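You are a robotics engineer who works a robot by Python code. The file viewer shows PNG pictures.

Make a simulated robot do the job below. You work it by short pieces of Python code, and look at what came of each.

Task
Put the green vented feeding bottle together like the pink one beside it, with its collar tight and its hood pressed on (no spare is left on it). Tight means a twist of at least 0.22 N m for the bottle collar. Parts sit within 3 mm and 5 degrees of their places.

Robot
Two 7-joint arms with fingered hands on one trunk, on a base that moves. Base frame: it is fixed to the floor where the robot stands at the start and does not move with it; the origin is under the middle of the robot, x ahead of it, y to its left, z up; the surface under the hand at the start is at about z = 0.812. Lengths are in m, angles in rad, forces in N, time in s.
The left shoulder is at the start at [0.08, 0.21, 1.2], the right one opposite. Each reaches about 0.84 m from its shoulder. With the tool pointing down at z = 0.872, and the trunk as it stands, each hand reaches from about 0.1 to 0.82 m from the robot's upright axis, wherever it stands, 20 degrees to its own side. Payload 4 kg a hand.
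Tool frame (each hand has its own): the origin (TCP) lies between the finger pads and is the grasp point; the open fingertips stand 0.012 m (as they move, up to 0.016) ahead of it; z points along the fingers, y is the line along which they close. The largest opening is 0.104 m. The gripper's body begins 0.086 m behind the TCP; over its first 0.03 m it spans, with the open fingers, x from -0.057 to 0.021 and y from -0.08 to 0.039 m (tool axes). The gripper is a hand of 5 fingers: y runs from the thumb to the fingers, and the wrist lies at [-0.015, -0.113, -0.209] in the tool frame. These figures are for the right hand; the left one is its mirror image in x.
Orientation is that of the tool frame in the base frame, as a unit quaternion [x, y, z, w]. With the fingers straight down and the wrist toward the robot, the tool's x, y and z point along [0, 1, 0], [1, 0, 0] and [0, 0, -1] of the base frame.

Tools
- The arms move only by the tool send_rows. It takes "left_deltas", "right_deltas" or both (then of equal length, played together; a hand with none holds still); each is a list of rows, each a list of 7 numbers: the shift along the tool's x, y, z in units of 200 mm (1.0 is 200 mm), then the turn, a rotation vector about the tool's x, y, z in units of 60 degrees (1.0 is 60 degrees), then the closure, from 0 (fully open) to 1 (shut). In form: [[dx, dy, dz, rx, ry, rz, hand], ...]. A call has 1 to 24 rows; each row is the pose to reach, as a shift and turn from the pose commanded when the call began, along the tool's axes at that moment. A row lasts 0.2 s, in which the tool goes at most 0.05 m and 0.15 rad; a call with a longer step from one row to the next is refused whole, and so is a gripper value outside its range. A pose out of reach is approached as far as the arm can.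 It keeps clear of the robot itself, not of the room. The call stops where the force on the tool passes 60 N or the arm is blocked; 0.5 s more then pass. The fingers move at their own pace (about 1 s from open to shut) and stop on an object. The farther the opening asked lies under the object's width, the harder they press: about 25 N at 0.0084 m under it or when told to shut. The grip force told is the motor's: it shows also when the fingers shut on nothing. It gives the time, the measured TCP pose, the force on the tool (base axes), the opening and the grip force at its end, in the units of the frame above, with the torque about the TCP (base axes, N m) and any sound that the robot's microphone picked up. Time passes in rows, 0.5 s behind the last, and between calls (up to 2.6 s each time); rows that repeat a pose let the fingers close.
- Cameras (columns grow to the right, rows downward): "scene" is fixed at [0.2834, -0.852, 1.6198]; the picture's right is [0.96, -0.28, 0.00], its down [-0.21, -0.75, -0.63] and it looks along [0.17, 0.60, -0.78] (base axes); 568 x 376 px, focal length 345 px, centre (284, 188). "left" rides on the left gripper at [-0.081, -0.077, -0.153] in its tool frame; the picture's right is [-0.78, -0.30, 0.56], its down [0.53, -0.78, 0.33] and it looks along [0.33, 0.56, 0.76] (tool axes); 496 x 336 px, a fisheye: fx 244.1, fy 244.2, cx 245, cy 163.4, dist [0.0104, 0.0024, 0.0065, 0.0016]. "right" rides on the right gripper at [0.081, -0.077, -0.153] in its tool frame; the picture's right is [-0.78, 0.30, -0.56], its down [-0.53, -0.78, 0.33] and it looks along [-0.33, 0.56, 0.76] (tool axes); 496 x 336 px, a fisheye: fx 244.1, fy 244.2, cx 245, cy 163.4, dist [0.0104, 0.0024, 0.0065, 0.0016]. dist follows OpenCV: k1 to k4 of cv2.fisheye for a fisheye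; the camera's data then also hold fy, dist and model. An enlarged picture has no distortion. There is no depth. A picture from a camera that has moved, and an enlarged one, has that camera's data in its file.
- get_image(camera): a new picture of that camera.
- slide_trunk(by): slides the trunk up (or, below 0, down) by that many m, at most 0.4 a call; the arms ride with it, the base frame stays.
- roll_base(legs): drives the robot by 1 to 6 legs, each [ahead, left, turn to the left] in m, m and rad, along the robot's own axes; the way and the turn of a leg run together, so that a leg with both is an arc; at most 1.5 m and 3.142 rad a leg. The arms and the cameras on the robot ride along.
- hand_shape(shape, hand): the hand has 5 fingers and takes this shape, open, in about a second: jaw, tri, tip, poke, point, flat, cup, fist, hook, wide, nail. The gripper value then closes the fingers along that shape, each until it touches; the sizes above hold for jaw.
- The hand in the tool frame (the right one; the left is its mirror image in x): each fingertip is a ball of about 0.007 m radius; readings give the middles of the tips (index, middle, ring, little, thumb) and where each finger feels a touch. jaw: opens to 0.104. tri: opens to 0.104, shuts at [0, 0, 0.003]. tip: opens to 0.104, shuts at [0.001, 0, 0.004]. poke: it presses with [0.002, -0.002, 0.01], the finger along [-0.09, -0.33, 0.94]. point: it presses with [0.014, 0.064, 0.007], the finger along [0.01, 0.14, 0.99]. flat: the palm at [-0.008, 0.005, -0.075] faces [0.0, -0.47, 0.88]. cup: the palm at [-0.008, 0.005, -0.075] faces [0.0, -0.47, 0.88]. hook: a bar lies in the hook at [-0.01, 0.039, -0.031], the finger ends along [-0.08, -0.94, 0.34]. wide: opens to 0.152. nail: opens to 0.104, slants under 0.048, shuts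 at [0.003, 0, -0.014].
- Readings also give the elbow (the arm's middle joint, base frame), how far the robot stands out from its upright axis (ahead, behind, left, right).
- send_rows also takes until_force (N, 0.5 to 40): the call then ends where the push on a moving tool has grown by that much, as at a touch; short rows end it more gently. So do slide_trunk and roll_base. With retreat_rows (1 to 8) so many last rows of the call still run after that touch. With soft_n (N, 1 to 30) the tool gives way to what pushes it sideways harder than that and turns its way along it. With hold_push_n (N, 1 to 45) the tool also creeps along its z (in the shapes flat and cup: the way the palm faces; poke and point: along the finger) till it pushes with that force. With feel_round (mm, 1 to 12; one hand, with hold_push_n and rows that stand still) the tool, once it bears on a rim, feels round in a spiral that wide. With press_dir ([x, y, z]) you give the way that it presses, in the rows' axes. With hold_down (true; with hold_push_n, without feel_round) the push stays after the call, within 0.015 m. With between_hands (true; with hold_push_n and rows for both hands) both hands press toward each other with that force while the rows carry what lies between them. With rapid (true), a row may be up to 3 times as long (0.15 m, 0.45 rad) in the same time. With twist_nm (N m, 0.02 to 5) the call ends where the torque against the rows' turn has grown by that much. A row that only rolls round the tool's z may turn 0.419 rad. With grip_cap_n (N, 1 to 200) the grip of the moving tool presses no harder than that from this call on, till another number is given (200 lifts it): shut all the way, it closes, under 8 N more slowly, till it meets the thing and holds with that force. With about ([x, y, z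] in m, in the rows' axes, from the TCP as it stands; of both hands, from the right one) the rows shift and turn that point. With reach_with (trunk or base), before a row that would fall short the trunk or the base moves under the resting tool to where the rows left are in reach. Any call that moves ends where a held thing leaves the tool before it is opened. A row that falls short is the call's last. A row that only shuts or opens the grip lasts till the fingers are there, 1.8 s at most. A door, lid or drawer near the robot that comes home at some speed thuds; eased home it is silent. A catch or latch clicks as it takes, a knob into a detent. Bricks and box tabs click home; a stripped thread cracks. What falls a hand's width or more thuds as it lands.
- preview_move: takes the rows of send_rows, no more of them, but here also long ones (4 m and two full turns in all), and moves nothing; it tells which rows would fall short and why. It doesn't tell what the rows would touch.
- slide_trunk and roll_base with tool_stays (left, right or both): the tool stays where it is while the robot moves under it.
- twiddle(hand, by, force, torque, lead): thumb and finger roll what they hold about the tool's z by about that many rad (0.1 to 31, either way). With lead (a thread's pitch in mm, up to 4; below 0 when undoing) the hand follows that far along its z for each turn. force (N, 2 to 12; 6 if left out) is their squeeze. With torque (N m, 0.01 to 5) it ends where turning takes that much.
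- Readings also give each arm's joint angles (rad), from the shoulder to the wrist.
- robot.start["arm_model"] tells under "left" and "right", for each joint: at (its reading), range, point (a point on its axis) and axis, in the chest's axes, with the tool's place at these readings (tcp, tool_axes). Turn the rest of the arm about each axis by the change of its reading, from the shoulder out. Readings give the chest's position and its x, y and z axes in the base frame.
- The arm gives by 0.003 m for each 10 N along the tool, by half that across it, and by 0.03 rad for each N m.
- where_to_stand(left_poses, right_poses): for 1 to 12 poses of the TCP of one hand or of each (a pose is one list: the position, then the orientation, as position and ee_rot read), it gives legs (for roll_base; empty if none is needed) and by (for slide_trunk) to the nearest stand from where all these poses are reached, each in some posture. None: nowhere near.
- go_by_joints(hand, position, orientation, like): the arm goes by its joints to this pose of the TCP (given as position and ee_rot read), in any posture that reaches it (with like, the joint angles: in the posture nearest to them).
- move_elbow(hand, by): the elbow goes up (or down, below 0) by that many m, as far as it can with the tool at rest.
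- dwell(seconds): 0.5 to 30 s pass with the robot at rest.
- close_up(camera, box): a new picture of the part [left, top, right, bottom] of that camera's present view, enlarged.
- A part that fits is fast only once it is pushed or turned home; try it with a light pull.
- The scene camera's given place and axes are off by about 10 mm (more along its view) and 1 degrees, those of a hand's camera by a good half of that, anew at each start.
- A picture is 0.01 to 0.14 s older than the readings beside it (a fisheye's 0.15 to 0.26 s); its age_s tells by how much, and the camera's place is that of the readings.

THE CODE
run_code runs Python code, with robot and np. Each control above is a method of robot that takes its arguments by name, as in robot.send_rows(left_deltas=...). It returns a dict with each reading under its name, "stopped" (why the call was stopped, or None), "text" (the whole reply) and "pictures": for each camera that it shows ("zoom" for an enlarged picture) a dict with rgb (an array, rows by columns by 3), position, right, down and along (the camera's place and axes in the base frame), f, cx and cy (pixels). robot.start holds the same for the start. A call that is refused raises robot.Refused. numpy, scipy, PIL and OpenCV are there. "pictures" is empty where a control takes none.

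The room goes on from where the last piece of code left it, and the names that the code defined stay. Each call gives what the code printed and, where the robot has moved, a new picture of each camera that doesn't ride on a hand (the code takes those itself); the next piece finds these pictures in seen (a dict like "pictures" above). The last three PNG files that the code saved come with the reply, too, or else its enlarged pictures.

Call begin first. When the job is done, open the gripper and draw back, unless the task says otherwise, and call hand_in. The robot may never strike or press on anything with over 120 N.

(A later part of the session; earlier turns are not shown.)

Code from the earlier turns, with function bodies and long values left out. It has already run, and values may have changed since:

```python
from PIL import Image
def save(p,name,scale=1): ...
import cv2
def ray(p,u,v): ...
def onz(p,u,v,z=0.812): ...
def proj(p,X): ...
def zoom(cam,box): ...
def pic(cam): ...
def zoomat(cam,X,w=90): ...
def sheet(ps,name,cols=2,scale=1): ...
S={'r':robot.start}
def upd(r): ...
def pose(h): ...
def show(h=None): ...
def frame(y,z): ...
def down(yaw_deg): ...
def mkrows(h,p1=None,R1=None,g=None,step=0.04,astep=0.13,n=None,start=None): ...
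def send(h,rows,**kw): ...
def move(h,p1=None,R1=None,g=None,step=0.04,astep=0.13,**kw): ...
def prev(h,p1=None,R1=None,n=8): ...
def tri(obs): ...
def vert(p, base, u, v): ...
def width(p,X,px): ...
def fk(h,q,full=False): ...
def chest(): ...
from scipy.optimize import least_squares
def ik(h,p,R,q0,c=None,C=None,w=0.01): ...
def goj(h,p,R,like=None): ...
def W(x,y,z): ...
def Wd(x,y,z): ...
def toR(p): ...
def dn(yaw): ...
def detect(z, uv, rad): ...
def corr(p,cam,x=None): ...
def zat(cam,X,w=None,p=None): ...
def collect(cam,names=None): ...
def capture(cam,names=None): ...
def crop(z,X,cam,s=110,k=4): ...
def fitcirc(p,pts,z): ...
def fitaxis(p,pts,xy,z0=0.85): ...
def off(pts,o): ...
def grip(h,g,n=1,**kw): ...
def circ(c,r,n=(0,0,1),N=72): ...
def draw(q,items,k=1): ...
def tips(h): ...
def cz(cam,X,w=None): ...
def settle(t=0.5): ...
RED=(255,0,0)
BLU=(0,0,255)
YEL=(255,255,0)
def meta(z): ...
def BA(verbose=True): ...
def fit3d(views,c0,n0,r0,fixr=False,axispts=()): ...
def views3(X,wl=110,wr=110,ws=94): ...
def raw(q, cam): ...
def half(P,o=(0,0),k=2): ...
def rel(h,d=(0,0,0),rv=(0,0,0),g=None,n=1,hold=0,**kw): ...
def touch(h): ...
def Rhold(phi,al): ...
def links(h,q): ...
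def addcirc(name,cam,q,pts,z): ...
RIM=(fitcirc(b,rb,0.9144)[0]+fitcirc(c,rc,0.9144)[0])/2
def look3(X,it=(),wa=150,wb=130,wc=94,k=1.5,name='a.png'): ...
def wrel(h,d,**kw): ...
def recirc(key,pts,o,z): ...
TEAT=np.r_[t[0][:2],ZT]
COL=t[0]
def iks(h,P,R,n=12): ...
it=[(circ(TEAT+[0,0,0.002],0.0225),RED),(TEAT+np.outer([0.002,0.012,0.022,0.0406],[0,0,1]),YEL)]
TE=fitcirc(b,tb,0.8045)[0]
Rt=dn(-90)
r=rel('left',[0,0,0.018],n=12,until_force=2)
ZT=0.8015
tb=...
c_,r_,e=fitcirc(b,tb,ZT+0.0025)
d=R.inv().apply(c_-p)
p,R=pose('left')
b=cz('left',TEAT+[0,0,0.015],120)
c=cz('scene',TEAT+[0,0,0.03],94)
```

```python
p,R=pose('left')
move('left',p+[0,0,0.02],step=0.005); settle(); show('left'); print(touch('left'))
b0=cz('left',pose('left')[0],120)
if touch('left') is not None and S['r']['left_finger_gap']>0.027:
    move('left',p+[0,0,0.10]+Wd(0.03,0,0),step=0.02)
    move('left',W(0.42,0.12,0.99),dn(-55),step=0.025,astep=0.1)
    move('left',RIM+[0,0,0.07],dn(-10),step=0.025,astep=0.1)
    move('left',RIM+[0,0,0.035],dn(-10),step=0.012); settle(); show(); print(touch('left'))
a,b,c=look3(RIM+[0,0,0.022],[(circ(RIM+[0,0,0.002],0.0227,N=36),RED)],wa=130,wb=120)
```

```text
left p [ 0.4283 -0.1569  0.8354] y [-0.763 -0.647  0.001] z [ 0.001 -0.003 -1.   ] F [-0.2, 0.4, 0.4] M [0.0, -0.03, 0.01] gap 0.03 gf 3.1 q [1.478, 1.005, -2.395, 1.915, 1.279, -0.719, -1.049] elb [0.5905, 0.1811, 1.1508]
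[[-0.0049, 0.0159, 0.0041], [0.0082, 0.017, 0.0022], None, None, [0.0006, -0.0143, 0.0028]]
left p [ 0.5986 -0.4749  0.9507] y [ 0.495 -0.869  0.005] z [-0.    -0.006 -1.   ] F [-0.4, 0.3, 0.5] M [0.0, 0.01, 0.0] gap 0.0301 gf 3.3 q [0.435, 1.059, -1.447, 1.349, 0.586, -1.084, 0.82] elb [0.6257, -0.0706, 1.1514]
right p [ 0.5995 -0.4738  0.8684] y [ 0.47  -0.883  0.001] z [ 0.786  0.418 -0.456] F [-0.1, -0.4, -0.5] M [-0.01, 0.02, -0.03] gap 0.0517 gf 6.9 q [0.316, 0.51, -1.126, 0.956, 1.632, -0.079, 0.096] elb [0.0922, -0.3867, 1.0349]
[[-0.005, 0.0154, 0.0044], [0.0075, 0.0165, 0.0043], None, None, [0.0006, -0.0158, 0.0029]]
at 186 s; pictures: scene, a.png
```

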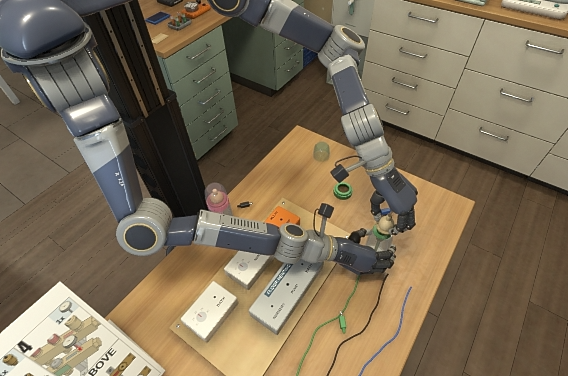

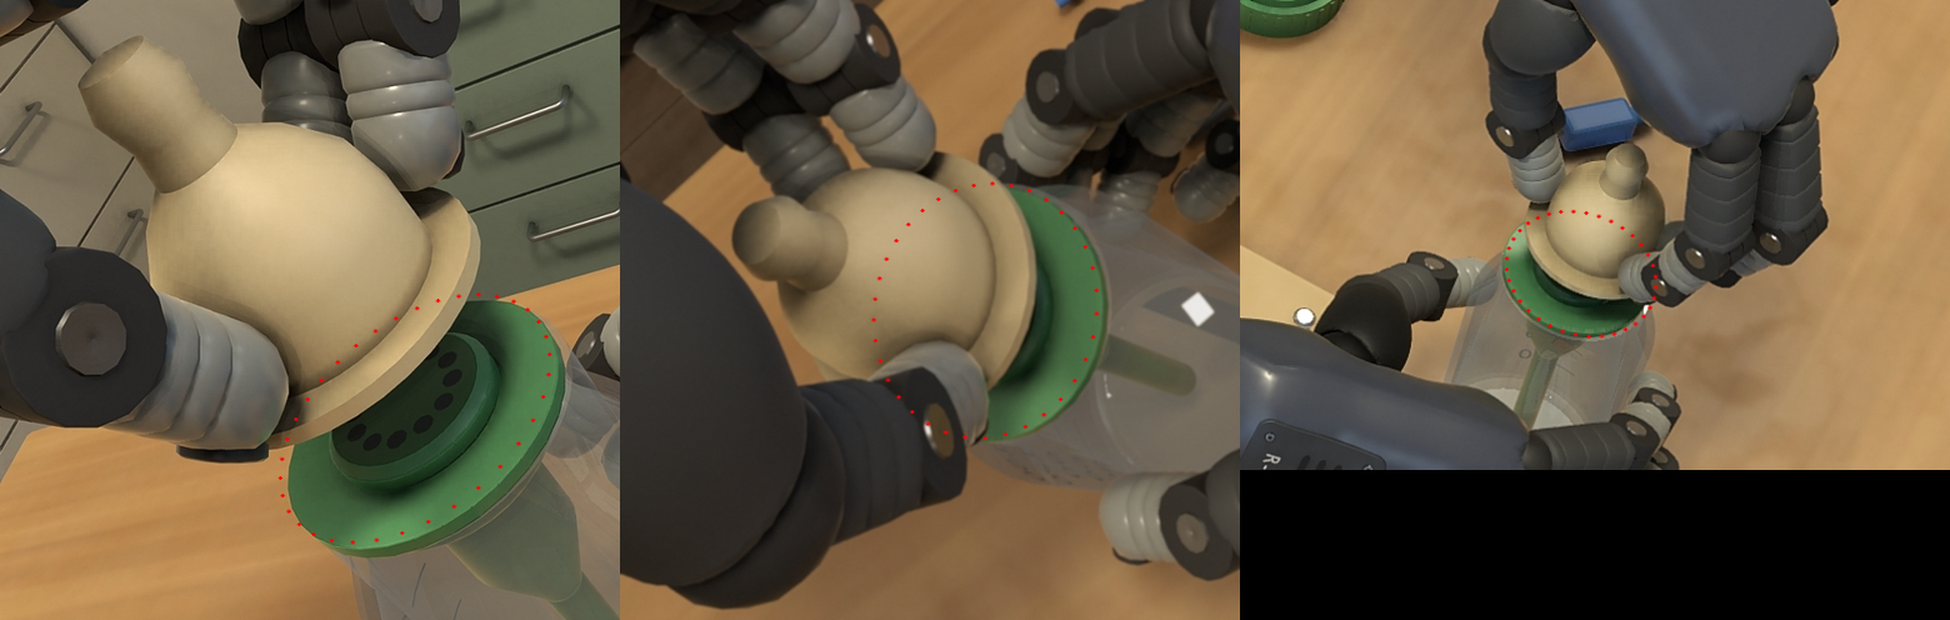

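```python
p,R=pose('left'); rel('left',[0,0,p[2]-0.9375],n=3,hold=1); settle(); show('left')
p,R=pose('left'); Tc=p+R.apply([0,0.001,0.0111]); Vc=RIM+[0,0,0.002]
def big3(X,it,wa=100,wb=100,wc=94):
    a=cz('right',X,wa); c=cz('scene',X,wc); b=cz('left',X,wb)
    sheet([draw(a,it,2),draw(b,it,2)],'a.png'); c=crop2(c,X,110,4); Image.fromarray(draw(c,it)).save('b.png'); return a,b,c
def crop2(q0,X,s,k):
    u,v=proj(q0,X)[0]; H,Wi=q0['rgb'].shape[:2]
    l=int(np.clip(u-s,0,max(0,Wi-2*s))); t=int(np.clip(v-s,0,max(0,H-2*s))); q=dict(q0)
    q['rgb']=cv2.resize(np.ascontiguousarray(q0['rgb'][t:t+2*s,l:l+2*s]).astype(np.uint8),None,fx=k,fy=k,interpolation=cv2.INTER_CUBIC)
    q['f']=q0['f']*k; q['cx']=(q0['cx']-l)*k; q['cy']=(q0['cy']-t)*k; return q
a,b,c=big3(RIM+[0,0,0.012],[(circ(Vc,0.0227),RED),(circ(Tc,0.0227),BLU)],110,100)
print(Tc-Vc)
```

```text
left p [ 0.5978 -0.4749  0.938 ] y [ 0.495 -0.869  0.005] z [-0.    -0.006 -1.   ] F [-0.5, 0.5, -1.0] M [0.01, 0.01, -0.03] gap 0.0301 gf 3.0 q [0.435, 1.033, -1.457, 1.332, 0.564, -1.059, 0.822] elb [0.6203, -0.0727, 1.1457]
[-0.0001 -0.0005  0.0105]
at 188 s; pictures: scene, a.png, b.png
```

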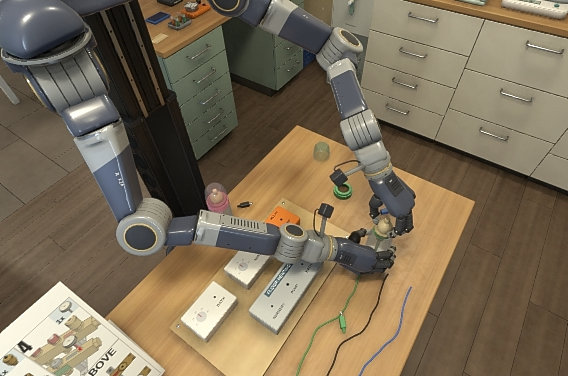

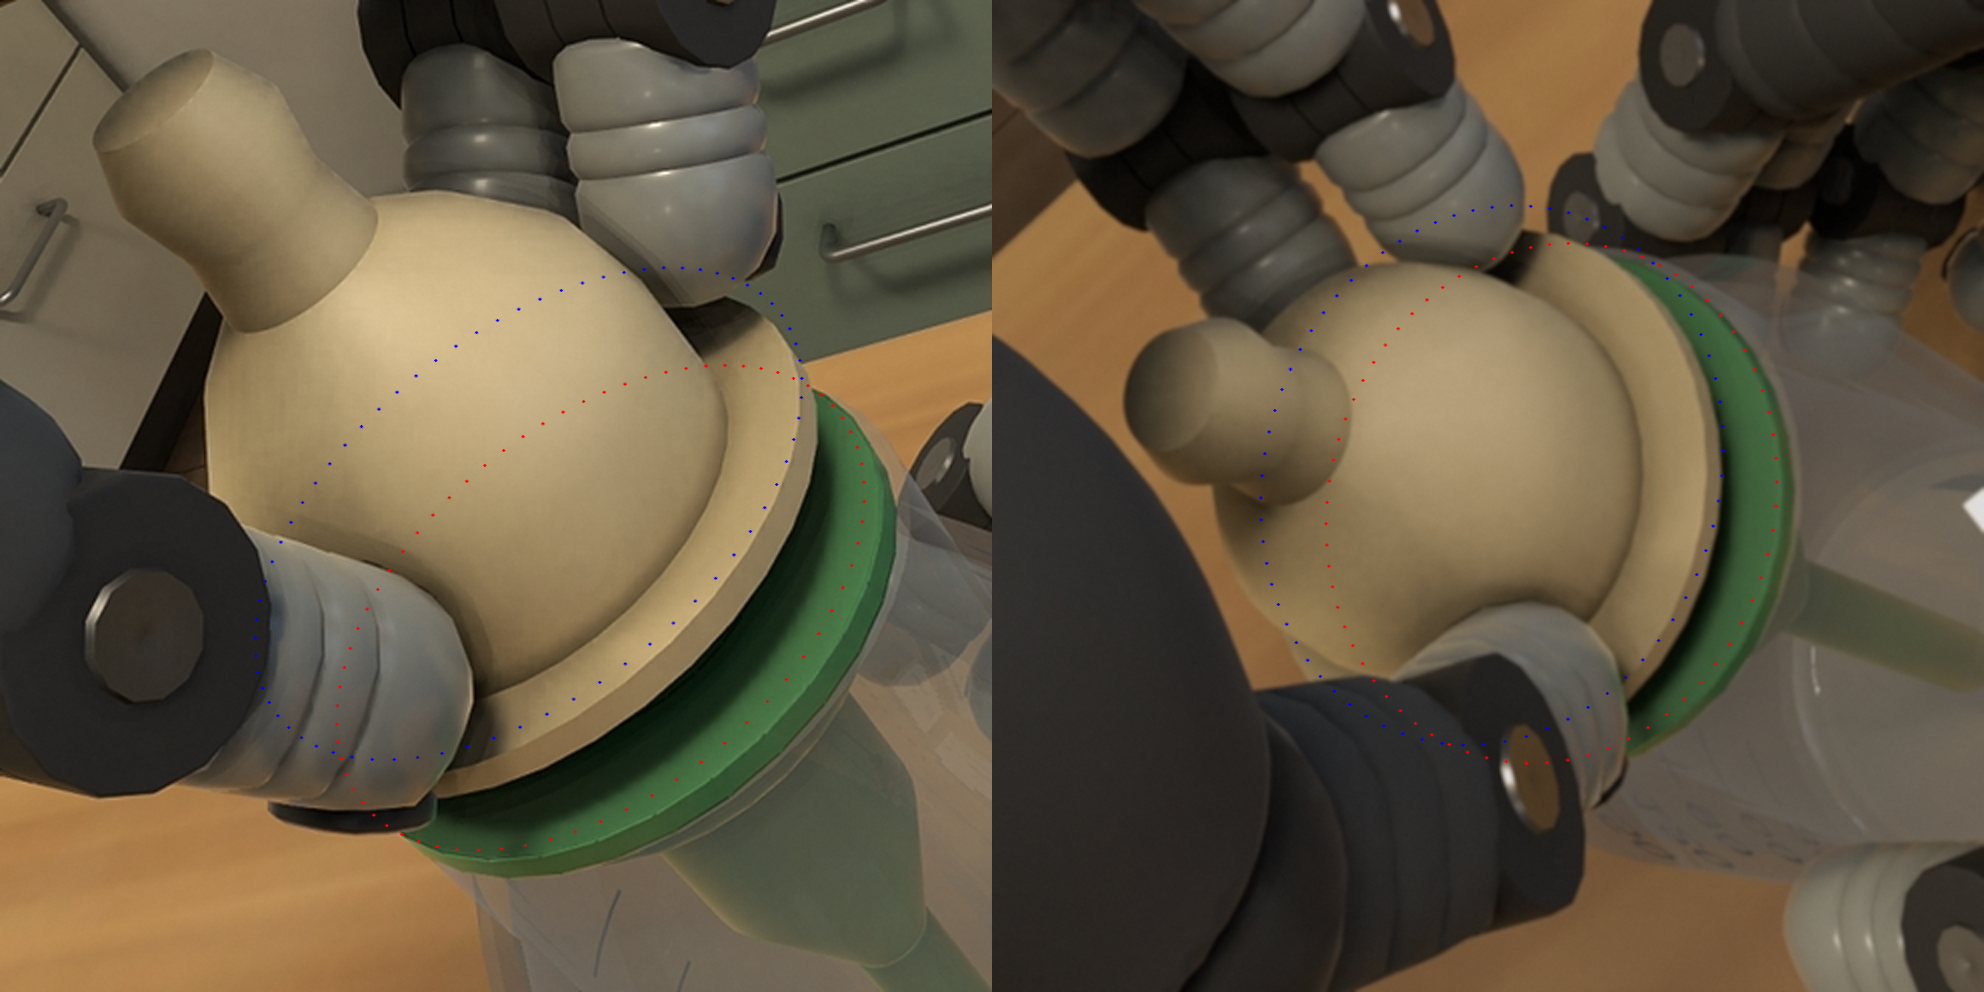

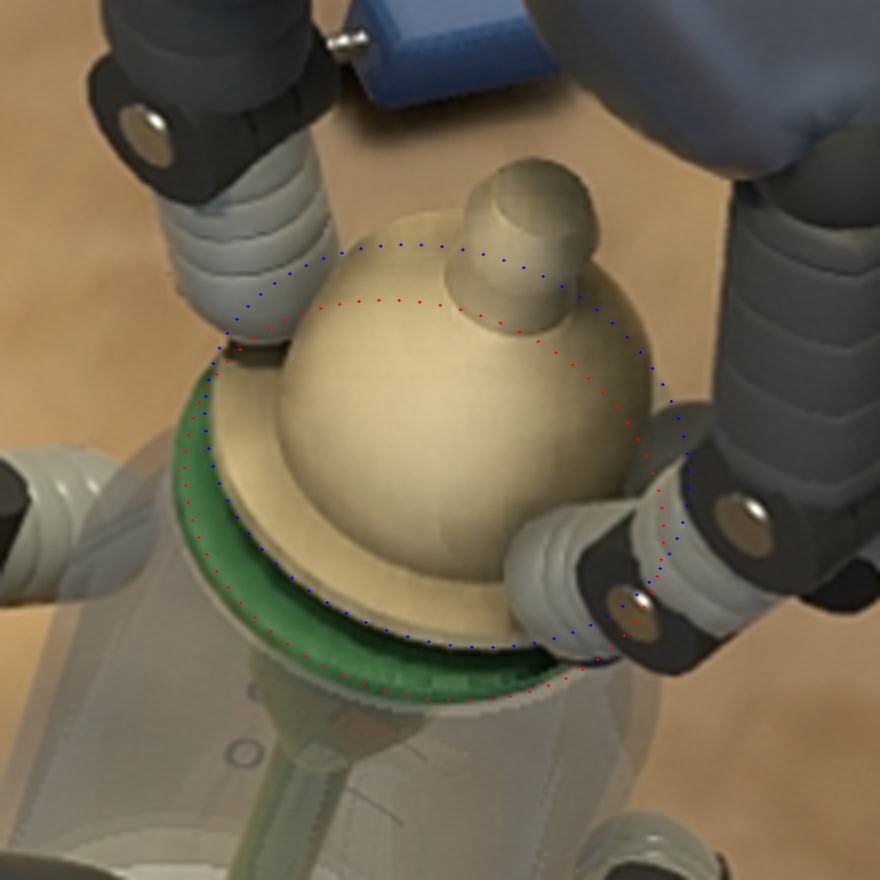

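```python
def fitfix(q,pts,z,r,c0):
    P=np.array([onz(q,u,v,z) for u,v in pts])[:,:2]
    s=least_squares(lambda x:np.linalg.norm(P-x,axis=1)-r,c0[:2],x_scale=0.001); return np.r_[s.x,z],np.abs(s.fun).max()
def reloff(data,c1,r1,c2,r2):
    # data: (q, pts of upper circle, pts of lower circle); returns upper minus lower
    A=[];B=[]
    for q,P1,P2 in data:
        k1,e1=fitfix(q,P1,c1[2],r1,c1); k2,e2=fitfix(q,P2,c2[2],r2,c2); d=k1-q['position']; d/=np.linalg.norm(d)
        print('  view',np.round((k1-k2)*1000,1),'lower',np.round(k2,4),round(e1*1000,2),round(e2*1000,2))
        Pm=np.eye(3)-np.outer(d,d); A.append(Pm); B.append(Pm@(k1-k2))
    x=np.linalg.lstsq(np.vstack(A),np.concatenate(B),rcond=None)[0]; print('offset mm',x*1000,'res',np.round((np.vstack(A)@x-np.concatenate(B))*1000,1)); return x
data=[(a,half([(720,297),(765,315),(797,360),(801,420),(780,490),(735,565),(670,638),(590,705),(510,750),(450,772)]),half([(822,393),(865,435),(880,500),(870,570),(840,635),(790,700),(720,765),(640,820),(560,852),(490,861),(430,850)])),
(b,half([(1525,231),(1590,250),(1650,300),(1695,380),(1707,460),(1700,550),(1670,625),(1630,682),(1290,640)],(992,0)),half([(1615,250),(1690,292),(1750,360),(1780,440),(1783,520),(1768,600),(1725,678),(1665,735),(1635,750)],(992,0))),
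(c,[(218,370),(212,420),(235,490),(290,560),(370,615),(450,636),(515,637)],[(205,365),(177,440),(180,500),(215,570),(290,645),(370,680),(450,690),(530,672)])]
x=reloff(data,Tc,0.0225,Vc,0.0225)
top,e=tri([(a,153/2,101/2),(b,(1170-992)/2,388/2),(c,543,197)]); print(top-Tc,e,top-Vc)
```

```text
view [ 0.6  0.8 10.5] lower [ 0.5964 -0.4754  0.9164] 0.45 0.31
  view [ 1.7  0.5 10.5] lower [ 0.5973 -0.4745  0.9164] 1.12 0.65
  view [ 1.5 -1.3 10.5] lower [ 0.5976 -0.474   0.9164] 0.21 0.37
offset mm [2.8176 0.149  8.6218] res [-0.2 -0.2 -0.3 -0.1 -0.1 -0.   0.3  0.3  0.3]
[0.0028 0.0017 0.0375] [0.0008 0.0004 0.0004] [0.0027 0.0013 0.048 ]
at 188 s; pictures: none, as the robot has not moved
```

```python
wrel('left',[-0.0025,0,0],hold=1)
r=rel('left',[0,0,0.009],n=9,until_force=1.5); print(r['stopped']); settle(); show(); print(touch('left'),S['r']['left_mean force'],S['r']['right_mean force'])
a,b,c=big3(RIM+[0,0,0.012],[],110,100)
```

```text
stopped in row 8 (left hand): the force on the tool changed by as much as was asked; the commanded pose now lies on the row's line, as far along as the tool got
left p [ 0.5959 -0.4758  0.9306] y [ 0.495 -0.869  0.005] z [-0.    -0.006 -1.   ] F [-0.5, -0.5, 0.6] M [0.0, 0.04, 0.01] gap 0.0308 gf 3.5 q [0.428, 1.021, -1.459, 1.319, 0.55, -1.047, 0.827] elb [0.6181, -0.0736, 1.1402]
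right p [ 0.5995 -0.4738  0.8683] y [ 0.47  -0.883  0.001] z [ 0.786  0.418 -0.456] F [-0.1, 0.2, 0.2] M [-0.04, -0.01, -0.02] gap 0.0517 gf 7.2 q [0.316, 0.51, -1.126, 0.955, 1.632, -0.079, 0.096] elb [0.0931, -0.3887, 1.0342]
[[-0.0048, 0.0161, 0.0026], [0.0074, 0.017, 0.0035], None, None, [-0.0001, -0.0147, 0.0014]] [0.03, -0.05, 0.35] [0.18, 0.16, -0.19]
at 191 s; pictures: scene, a.png, b.png
```

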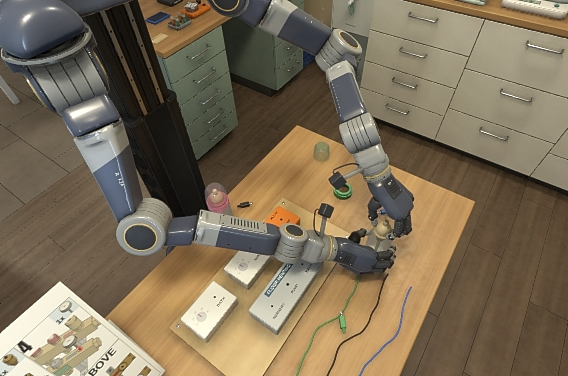

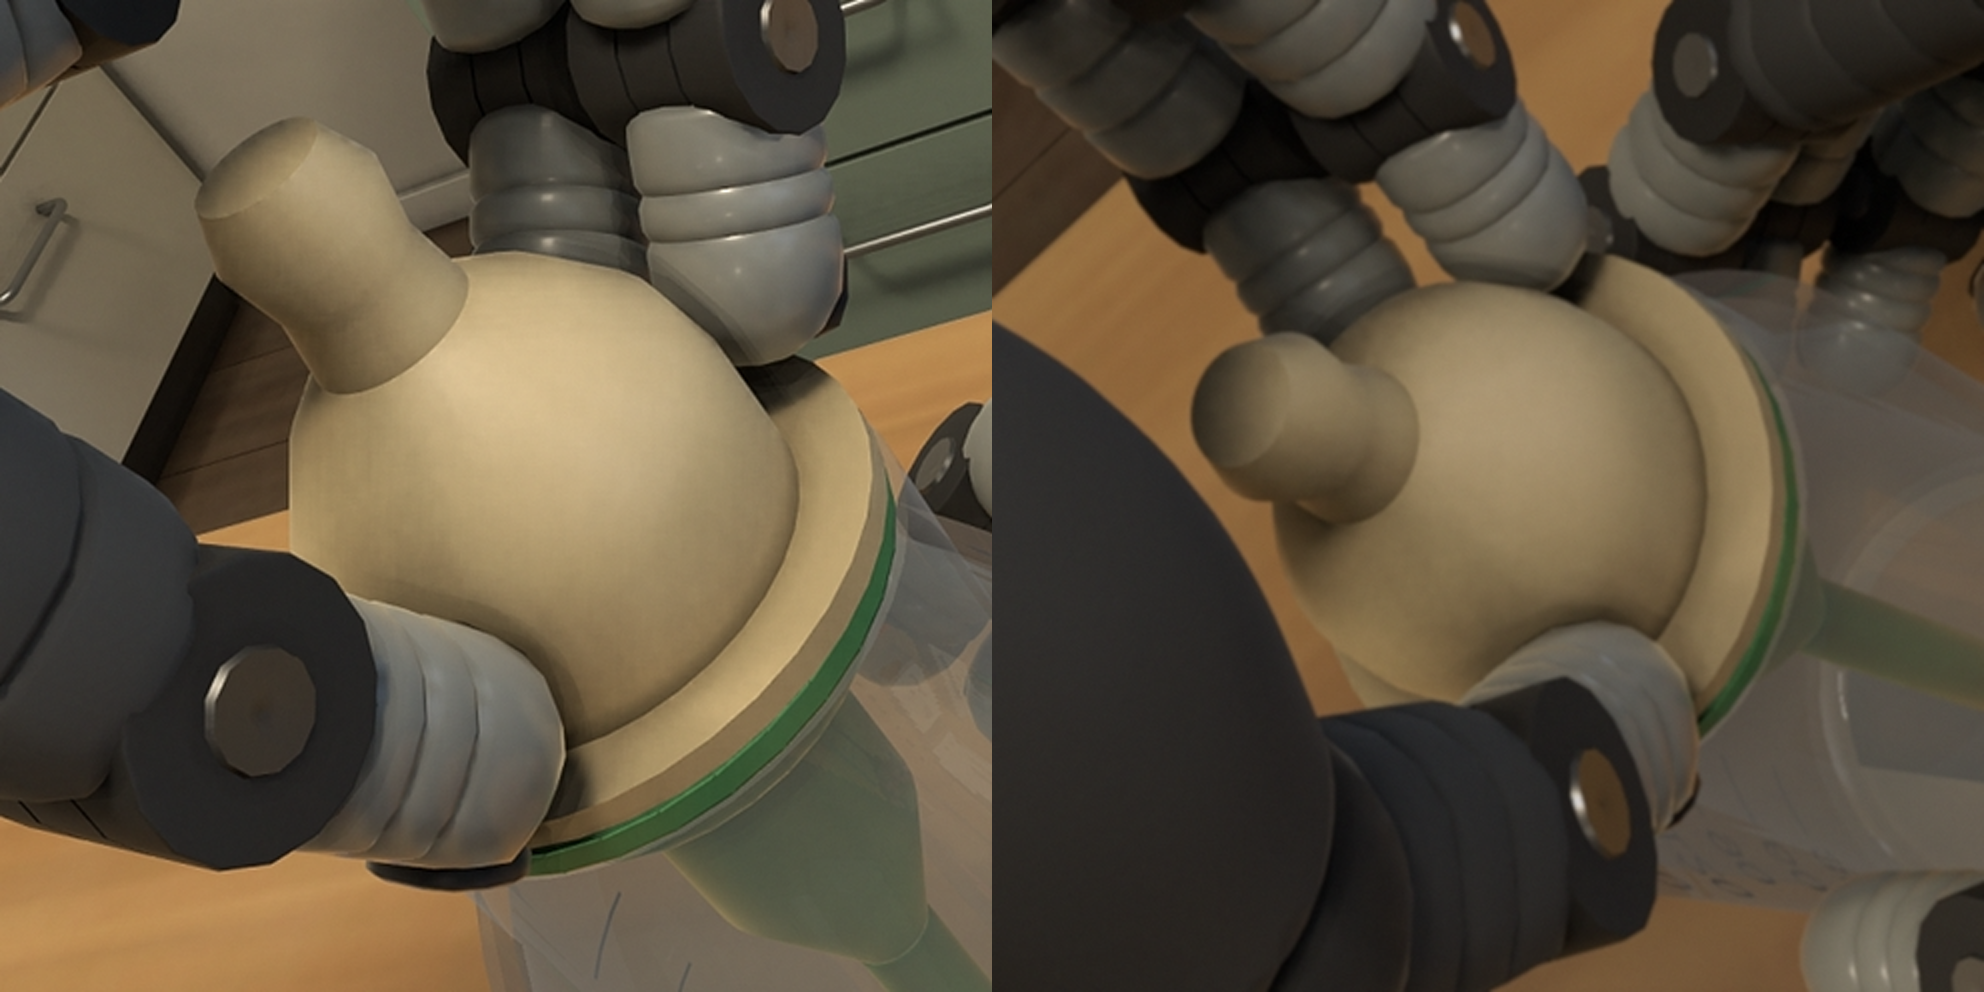

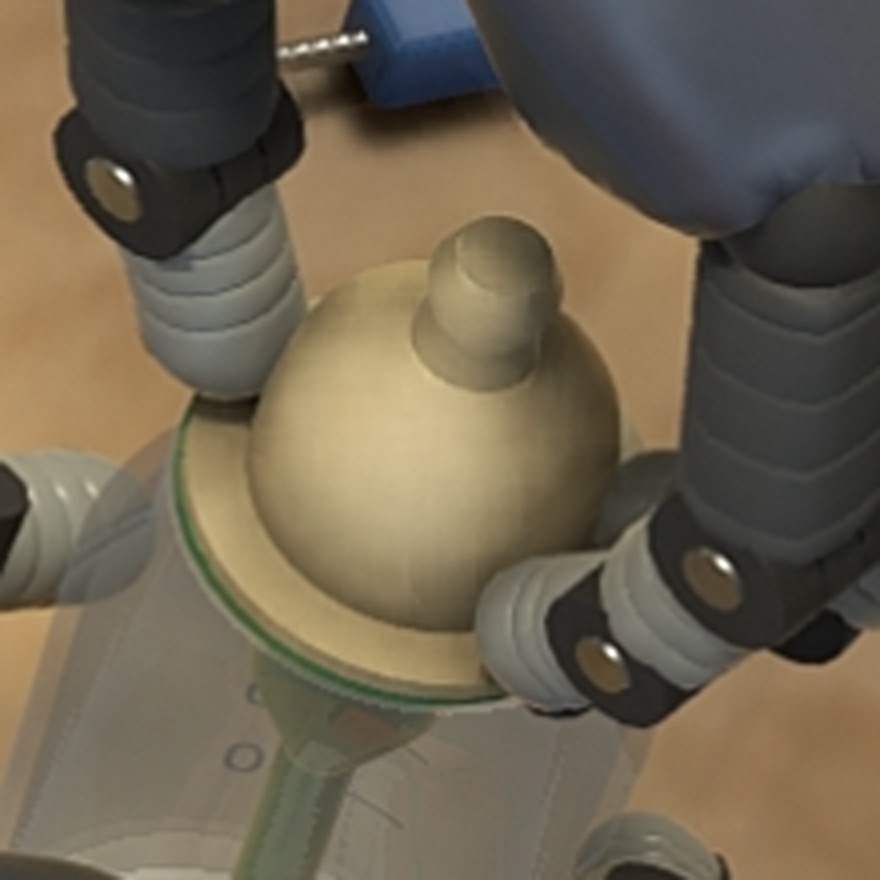

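```python
rows=[[0,0,dz/0.2,0,0,0,g] for dz,g in ((-0.0003,0.70),(-0.0008,0.66),(-0.0012,0.62),(-0.002,0.55),(-0.003,0.45))]
send('left',rows); p,R=pose('left')
move('left',p+[0,0,0.065],step=0.015); move('left',COL+[0,0,0.20],dn(-30),step=0.03)
move('left',COL+[0,0,0.05],dn(-30),g=0.25,step=0.025); settle(); show('left')
a=cz('right',RIM+[0,0,0.015],110); c=crop2(cz('scene',RIM+[0,0,0.01]),RIM+[0,0,0.01],124,2); sheet([a,c],'a.png',scale=1.7)
b=cz('left',COL+[0,0,0.01],110); c2=crop2(cz('scene',COL+[0,0,0.01]),COL+[0,0,0.01],124,4)
COL[2]=ZT
it=[(circ(COL,0.0282),RED),(circ(COL+[0,0,0.02],0.0172),RED)]
sheet([draw(b,it,2),draw(c2,it)],'b.png')
```

```text
left p [ 0.5958 -0.2584  0.8506] y [ 0.171 -0.985  0.002] z [ 0.004 -0.002 -1.   ] F [-0.6, -0.4, 0.0] M [-0.05, 0.0, -0.02] gap 0.0757 gf 0.1 q [1.429, 0.827, -2.009, 1.735, 0.703, -0.724, 0.063] elb [0.5624, 0.1543, 1.1048]
at 199 s; pictures: scene, a.png, b.png
```

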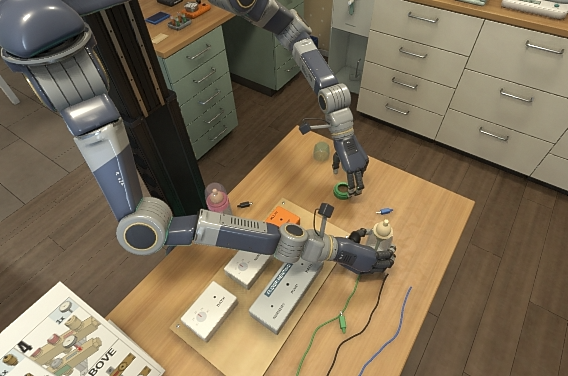

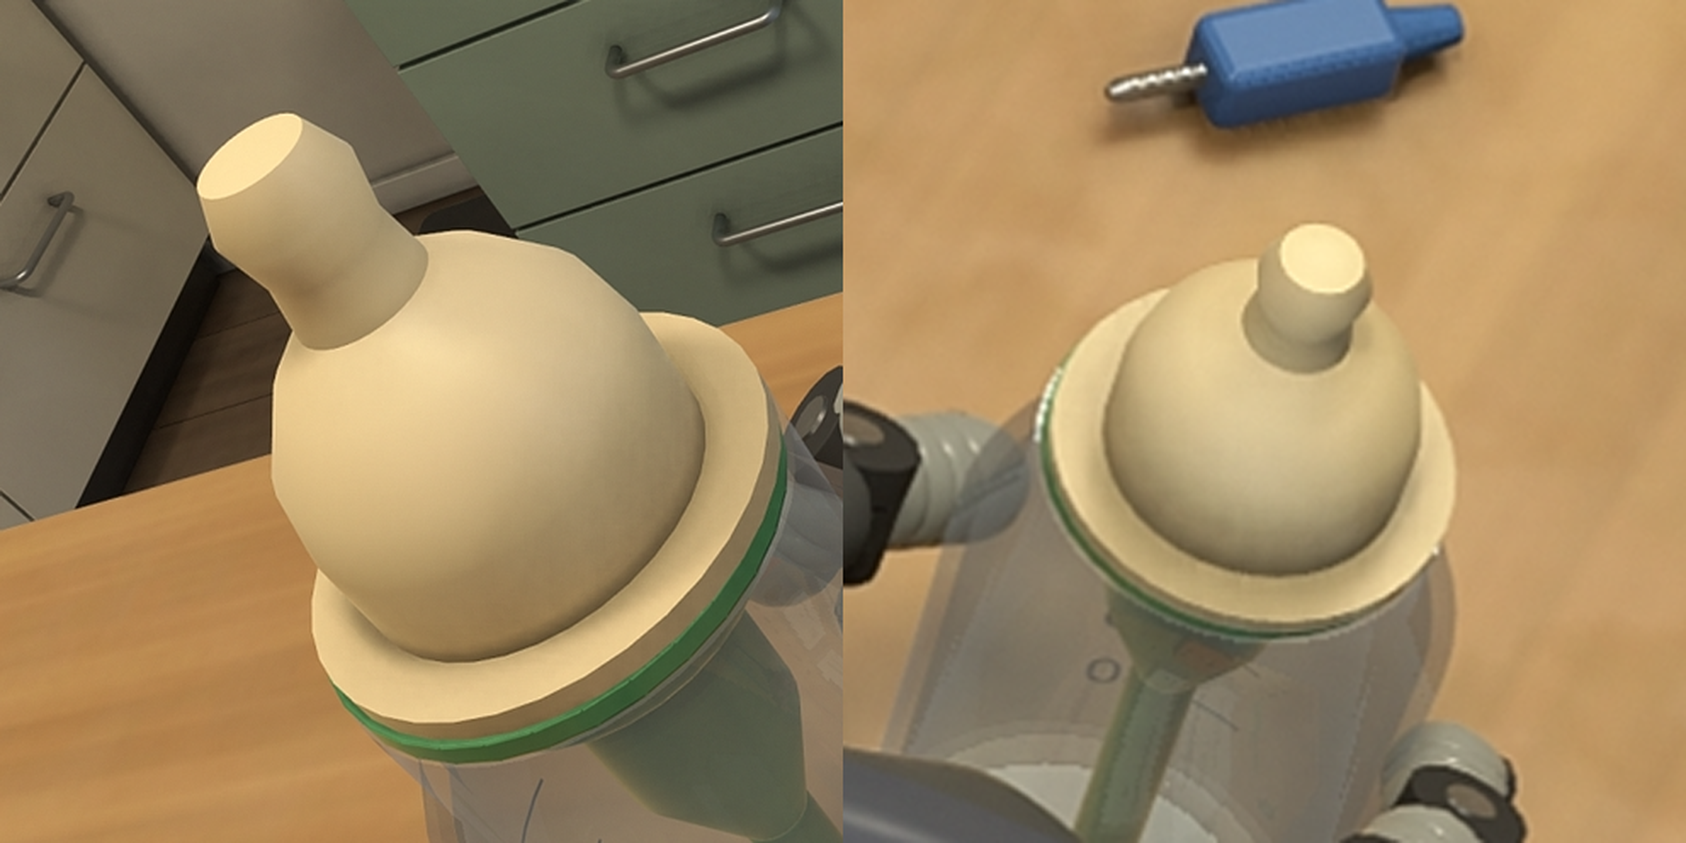

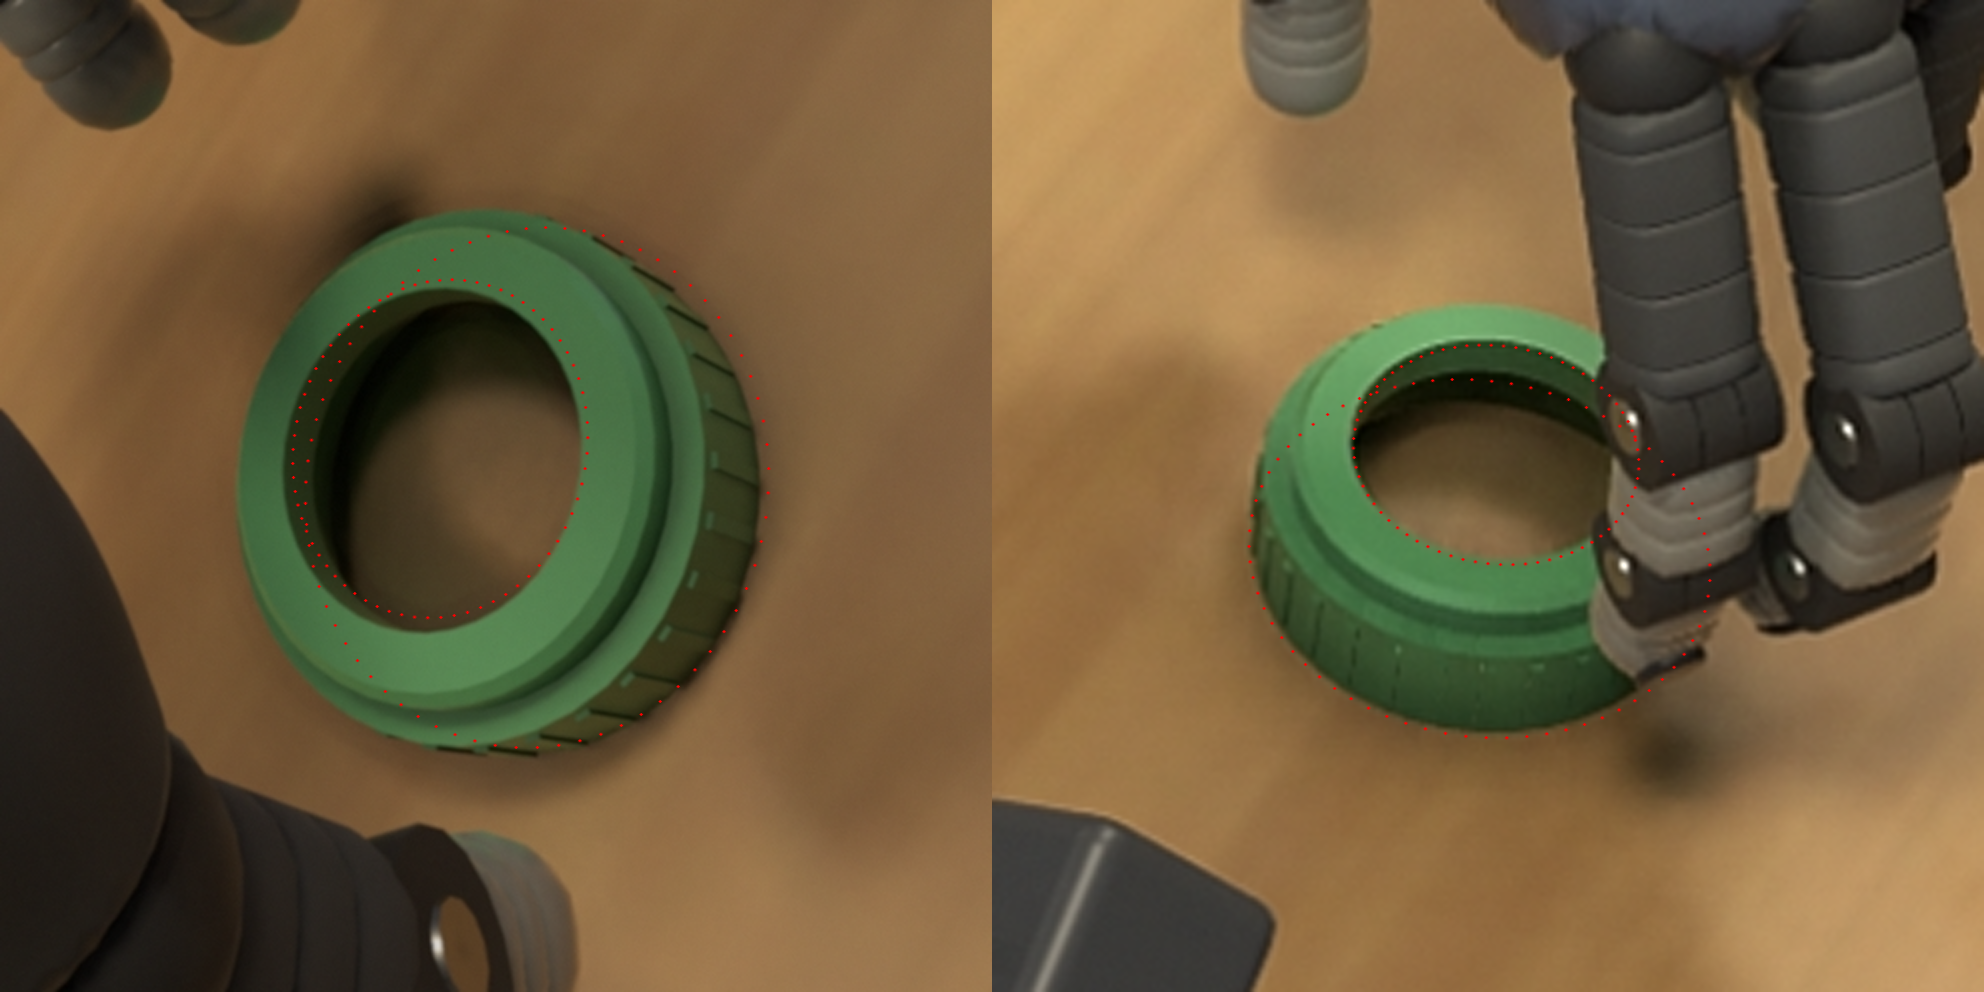

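```python
hb_=half([(283,470),(305,375),(365,310),(450,288),(525,310),(570,370),(582,440),(565,530),(510,605),(425,632),(345,605),(298,540)])
hs_=off([(1352,445),(1385,372),(1480,340),(1570,360),(1600,535),(1510,558),(1420,537),(1370,495)],(992,0))
k1=fitcirc(b,hb_,ZT+0.021); k2=fitcirc(c2,hs_,ZT+0.021); print(k1,k2)
print(tri([(b,*proj(b,k1[0])[0]),(c2,*proj(c2,k2[0])[0])]))
p,R=pose('left'); d=R.inv().apply(k1[0]-p); print(d)
Rc=dn(-30)
move('left',np.r_[k1[0][:2],ZT+0.03]-Rc.apply([0,0.0007,0]),Rc,g=0.3,step=0.01); settle()
p,R=pose('left'); 
r=rel('left',[0,0,p[2]-ZT-0.009],n=12,until_force=2); print(r['stopped']); settle(); show('left'); print(touch('left'))
p,R=pose('left'); b=cz('left',COL+[0,0,0.012],130); c2=crop2(cz('scene',COL+[0,0,0.01]),COL+[0,0,0.01],124,4)
it=[(circ(k1[0],k1[1]),RED),(p+R.apply([0,0.0007,0])*1+np.outer([0,1],[0,0,ZT+0.021-p[2]]),YEL)]
sheet([draw(b,it,2),draw(c2,it)],'b.png')
```

```text
(array([ 0.5966, -0.2589,  0.8225]), np.float64(0.0175247750087224), np.float64(0.0003146274644281223)) (array([ 0.596 , -0.2599,  0.8225]), np.float64(0.01728038242431858), np.float64(0.00029774319439380276))
(array([ 0.5967, -0.2592,  0.8217]), array([0.0003, 0.0003]))
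[0.0006 0.0006 0.0281]
None
left p [ 0.5971 -0.2618  0.8119] y [ 0.171 -0.985  0.004] z [ 0.002 -0.004 -1.   ] F [-0.6, 0.6, 2.7] M [-0.08, -0.02, 0.03] gap 0.0711 gf 0.0 q [1.412, 0.775, -2.044, 1.616, 0.686, -0.628, 0.026] elb [0.5588, 0.1471, 1.0954]
[None, [0.0113, 0.0439, 0.0113], None, None, None]
at 204 s; pictures: scene, b.png
```

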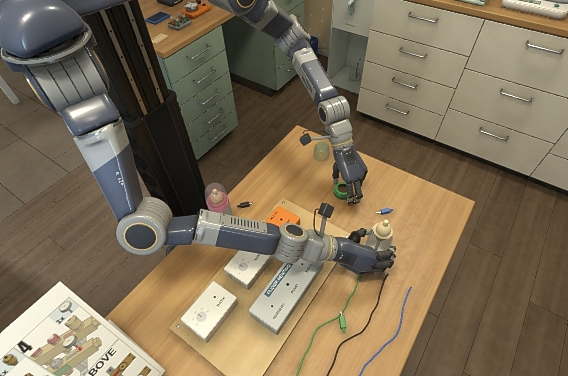

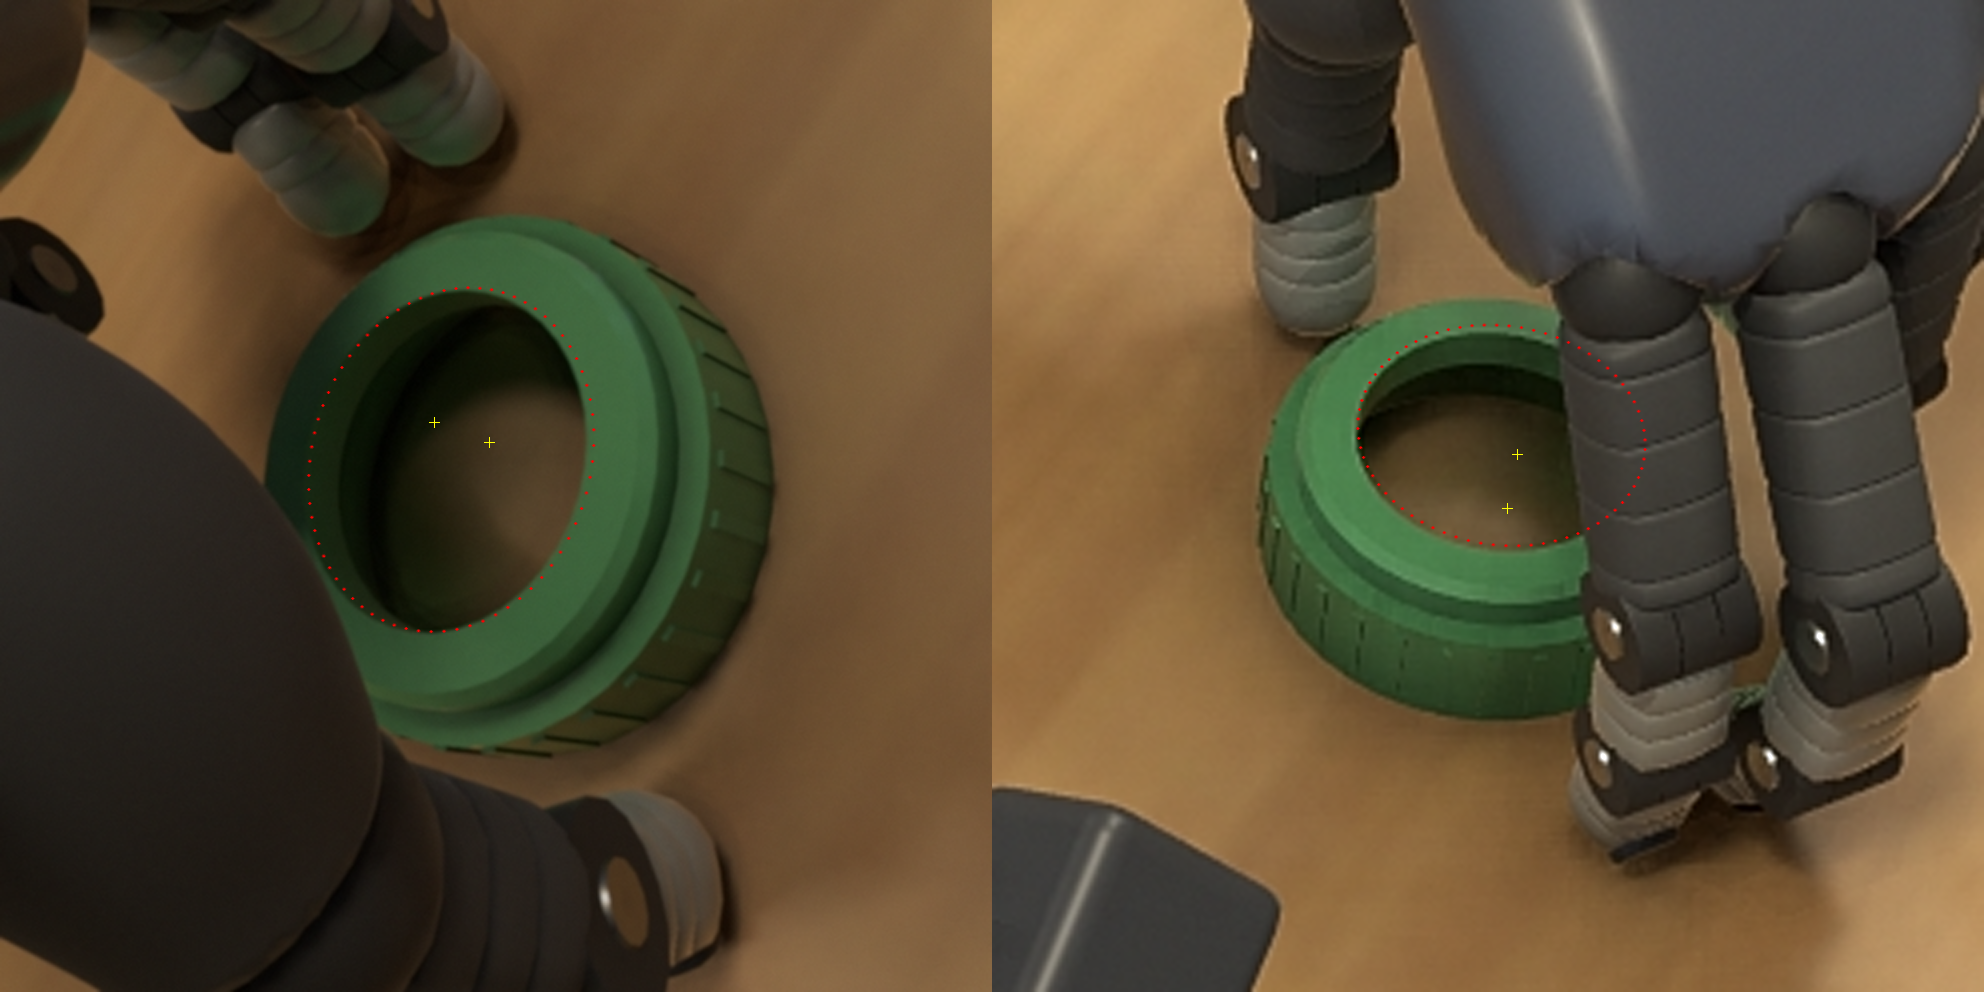

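```python
d=R.inv().apply(k1[0]-p); print(d)
rel('left',[0,0,-0.0015],hold=0); rel('left',[d[0],d[1]-0.0007,0],hold=1)
send('left',[[0,0,0,0,0,0,g] for g in (0.38,0.43,0.47,0.52,0.58,0.58)],grip_cap_n=7); settle(); show('left'); print(touch('left'),S['r']['left_fingertips'])
send('left',[[0,0,0,0,0,0,0.6]]*2,grip_cap_n=14); settle(); show('left'); print(touch('left'),S['r']['left_mean force'])
p,R=pose('left'); b=cz('left',COL+[0,0,0.012],130); c2=crop2(cz('scene',COL+[0,0,0.01]),COL+[0,0,0.01],124,4)
sheet([draw(b,it,2),draw(c2,it)],'b.png')
```

```text
[ 0.     -0.0029 -0.0106]
left p [ 0.5961 -0.2573  0.8121] y [ 0.173 -0.985 -0.008] z [-0.003  0.008 -1.   ] F [0.7, 0.4, 0.1] M [0.03, 0.04, -0.04] gap 0.0483 gf 7.3 q [1.421, 0.78, -2.051, 1.627, 0.689, -0.642, 0.03] elb [0.5574, 0.1496, 1.0937]
[[-0.0076, 0.0267, 0.0039], [0.0076, 0.0281, 0.0042], None, None, [0.0019, -0.0248, 0.0033]] [[-0.0089, 0.0321, 0.0045], [0.0084, 0.0332, 0.0048], [0.0247, -0.0061, -0.064], [0.0368, -0.0061, -0.0702], [-0.0002, -0.0304, 0.0039]]
left p [ 0.5961 -0.2573  0.8121] y [ 0.173 -0.985 -0.008] z [-0.003  0.008 -1.   ] F [-0.2, -0.2, 0.2] M [0.01, 0.0, 0.02] gap 0.0466 gf 13.7 q [1.421, 0.78, -2.051, 1.627, 0.689, -0.641, 0.03] elb [0.5574, 0.1496, 1.0937]
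[[-0.0082, 0.0277, 0.0037], [0.0081, 0.0277, 0.0034], None, None, [0.0011, -0.0255, 0.0028]] [0.33, -0.09, 0.23]
at 209 s; pictures: scene, b.png
```

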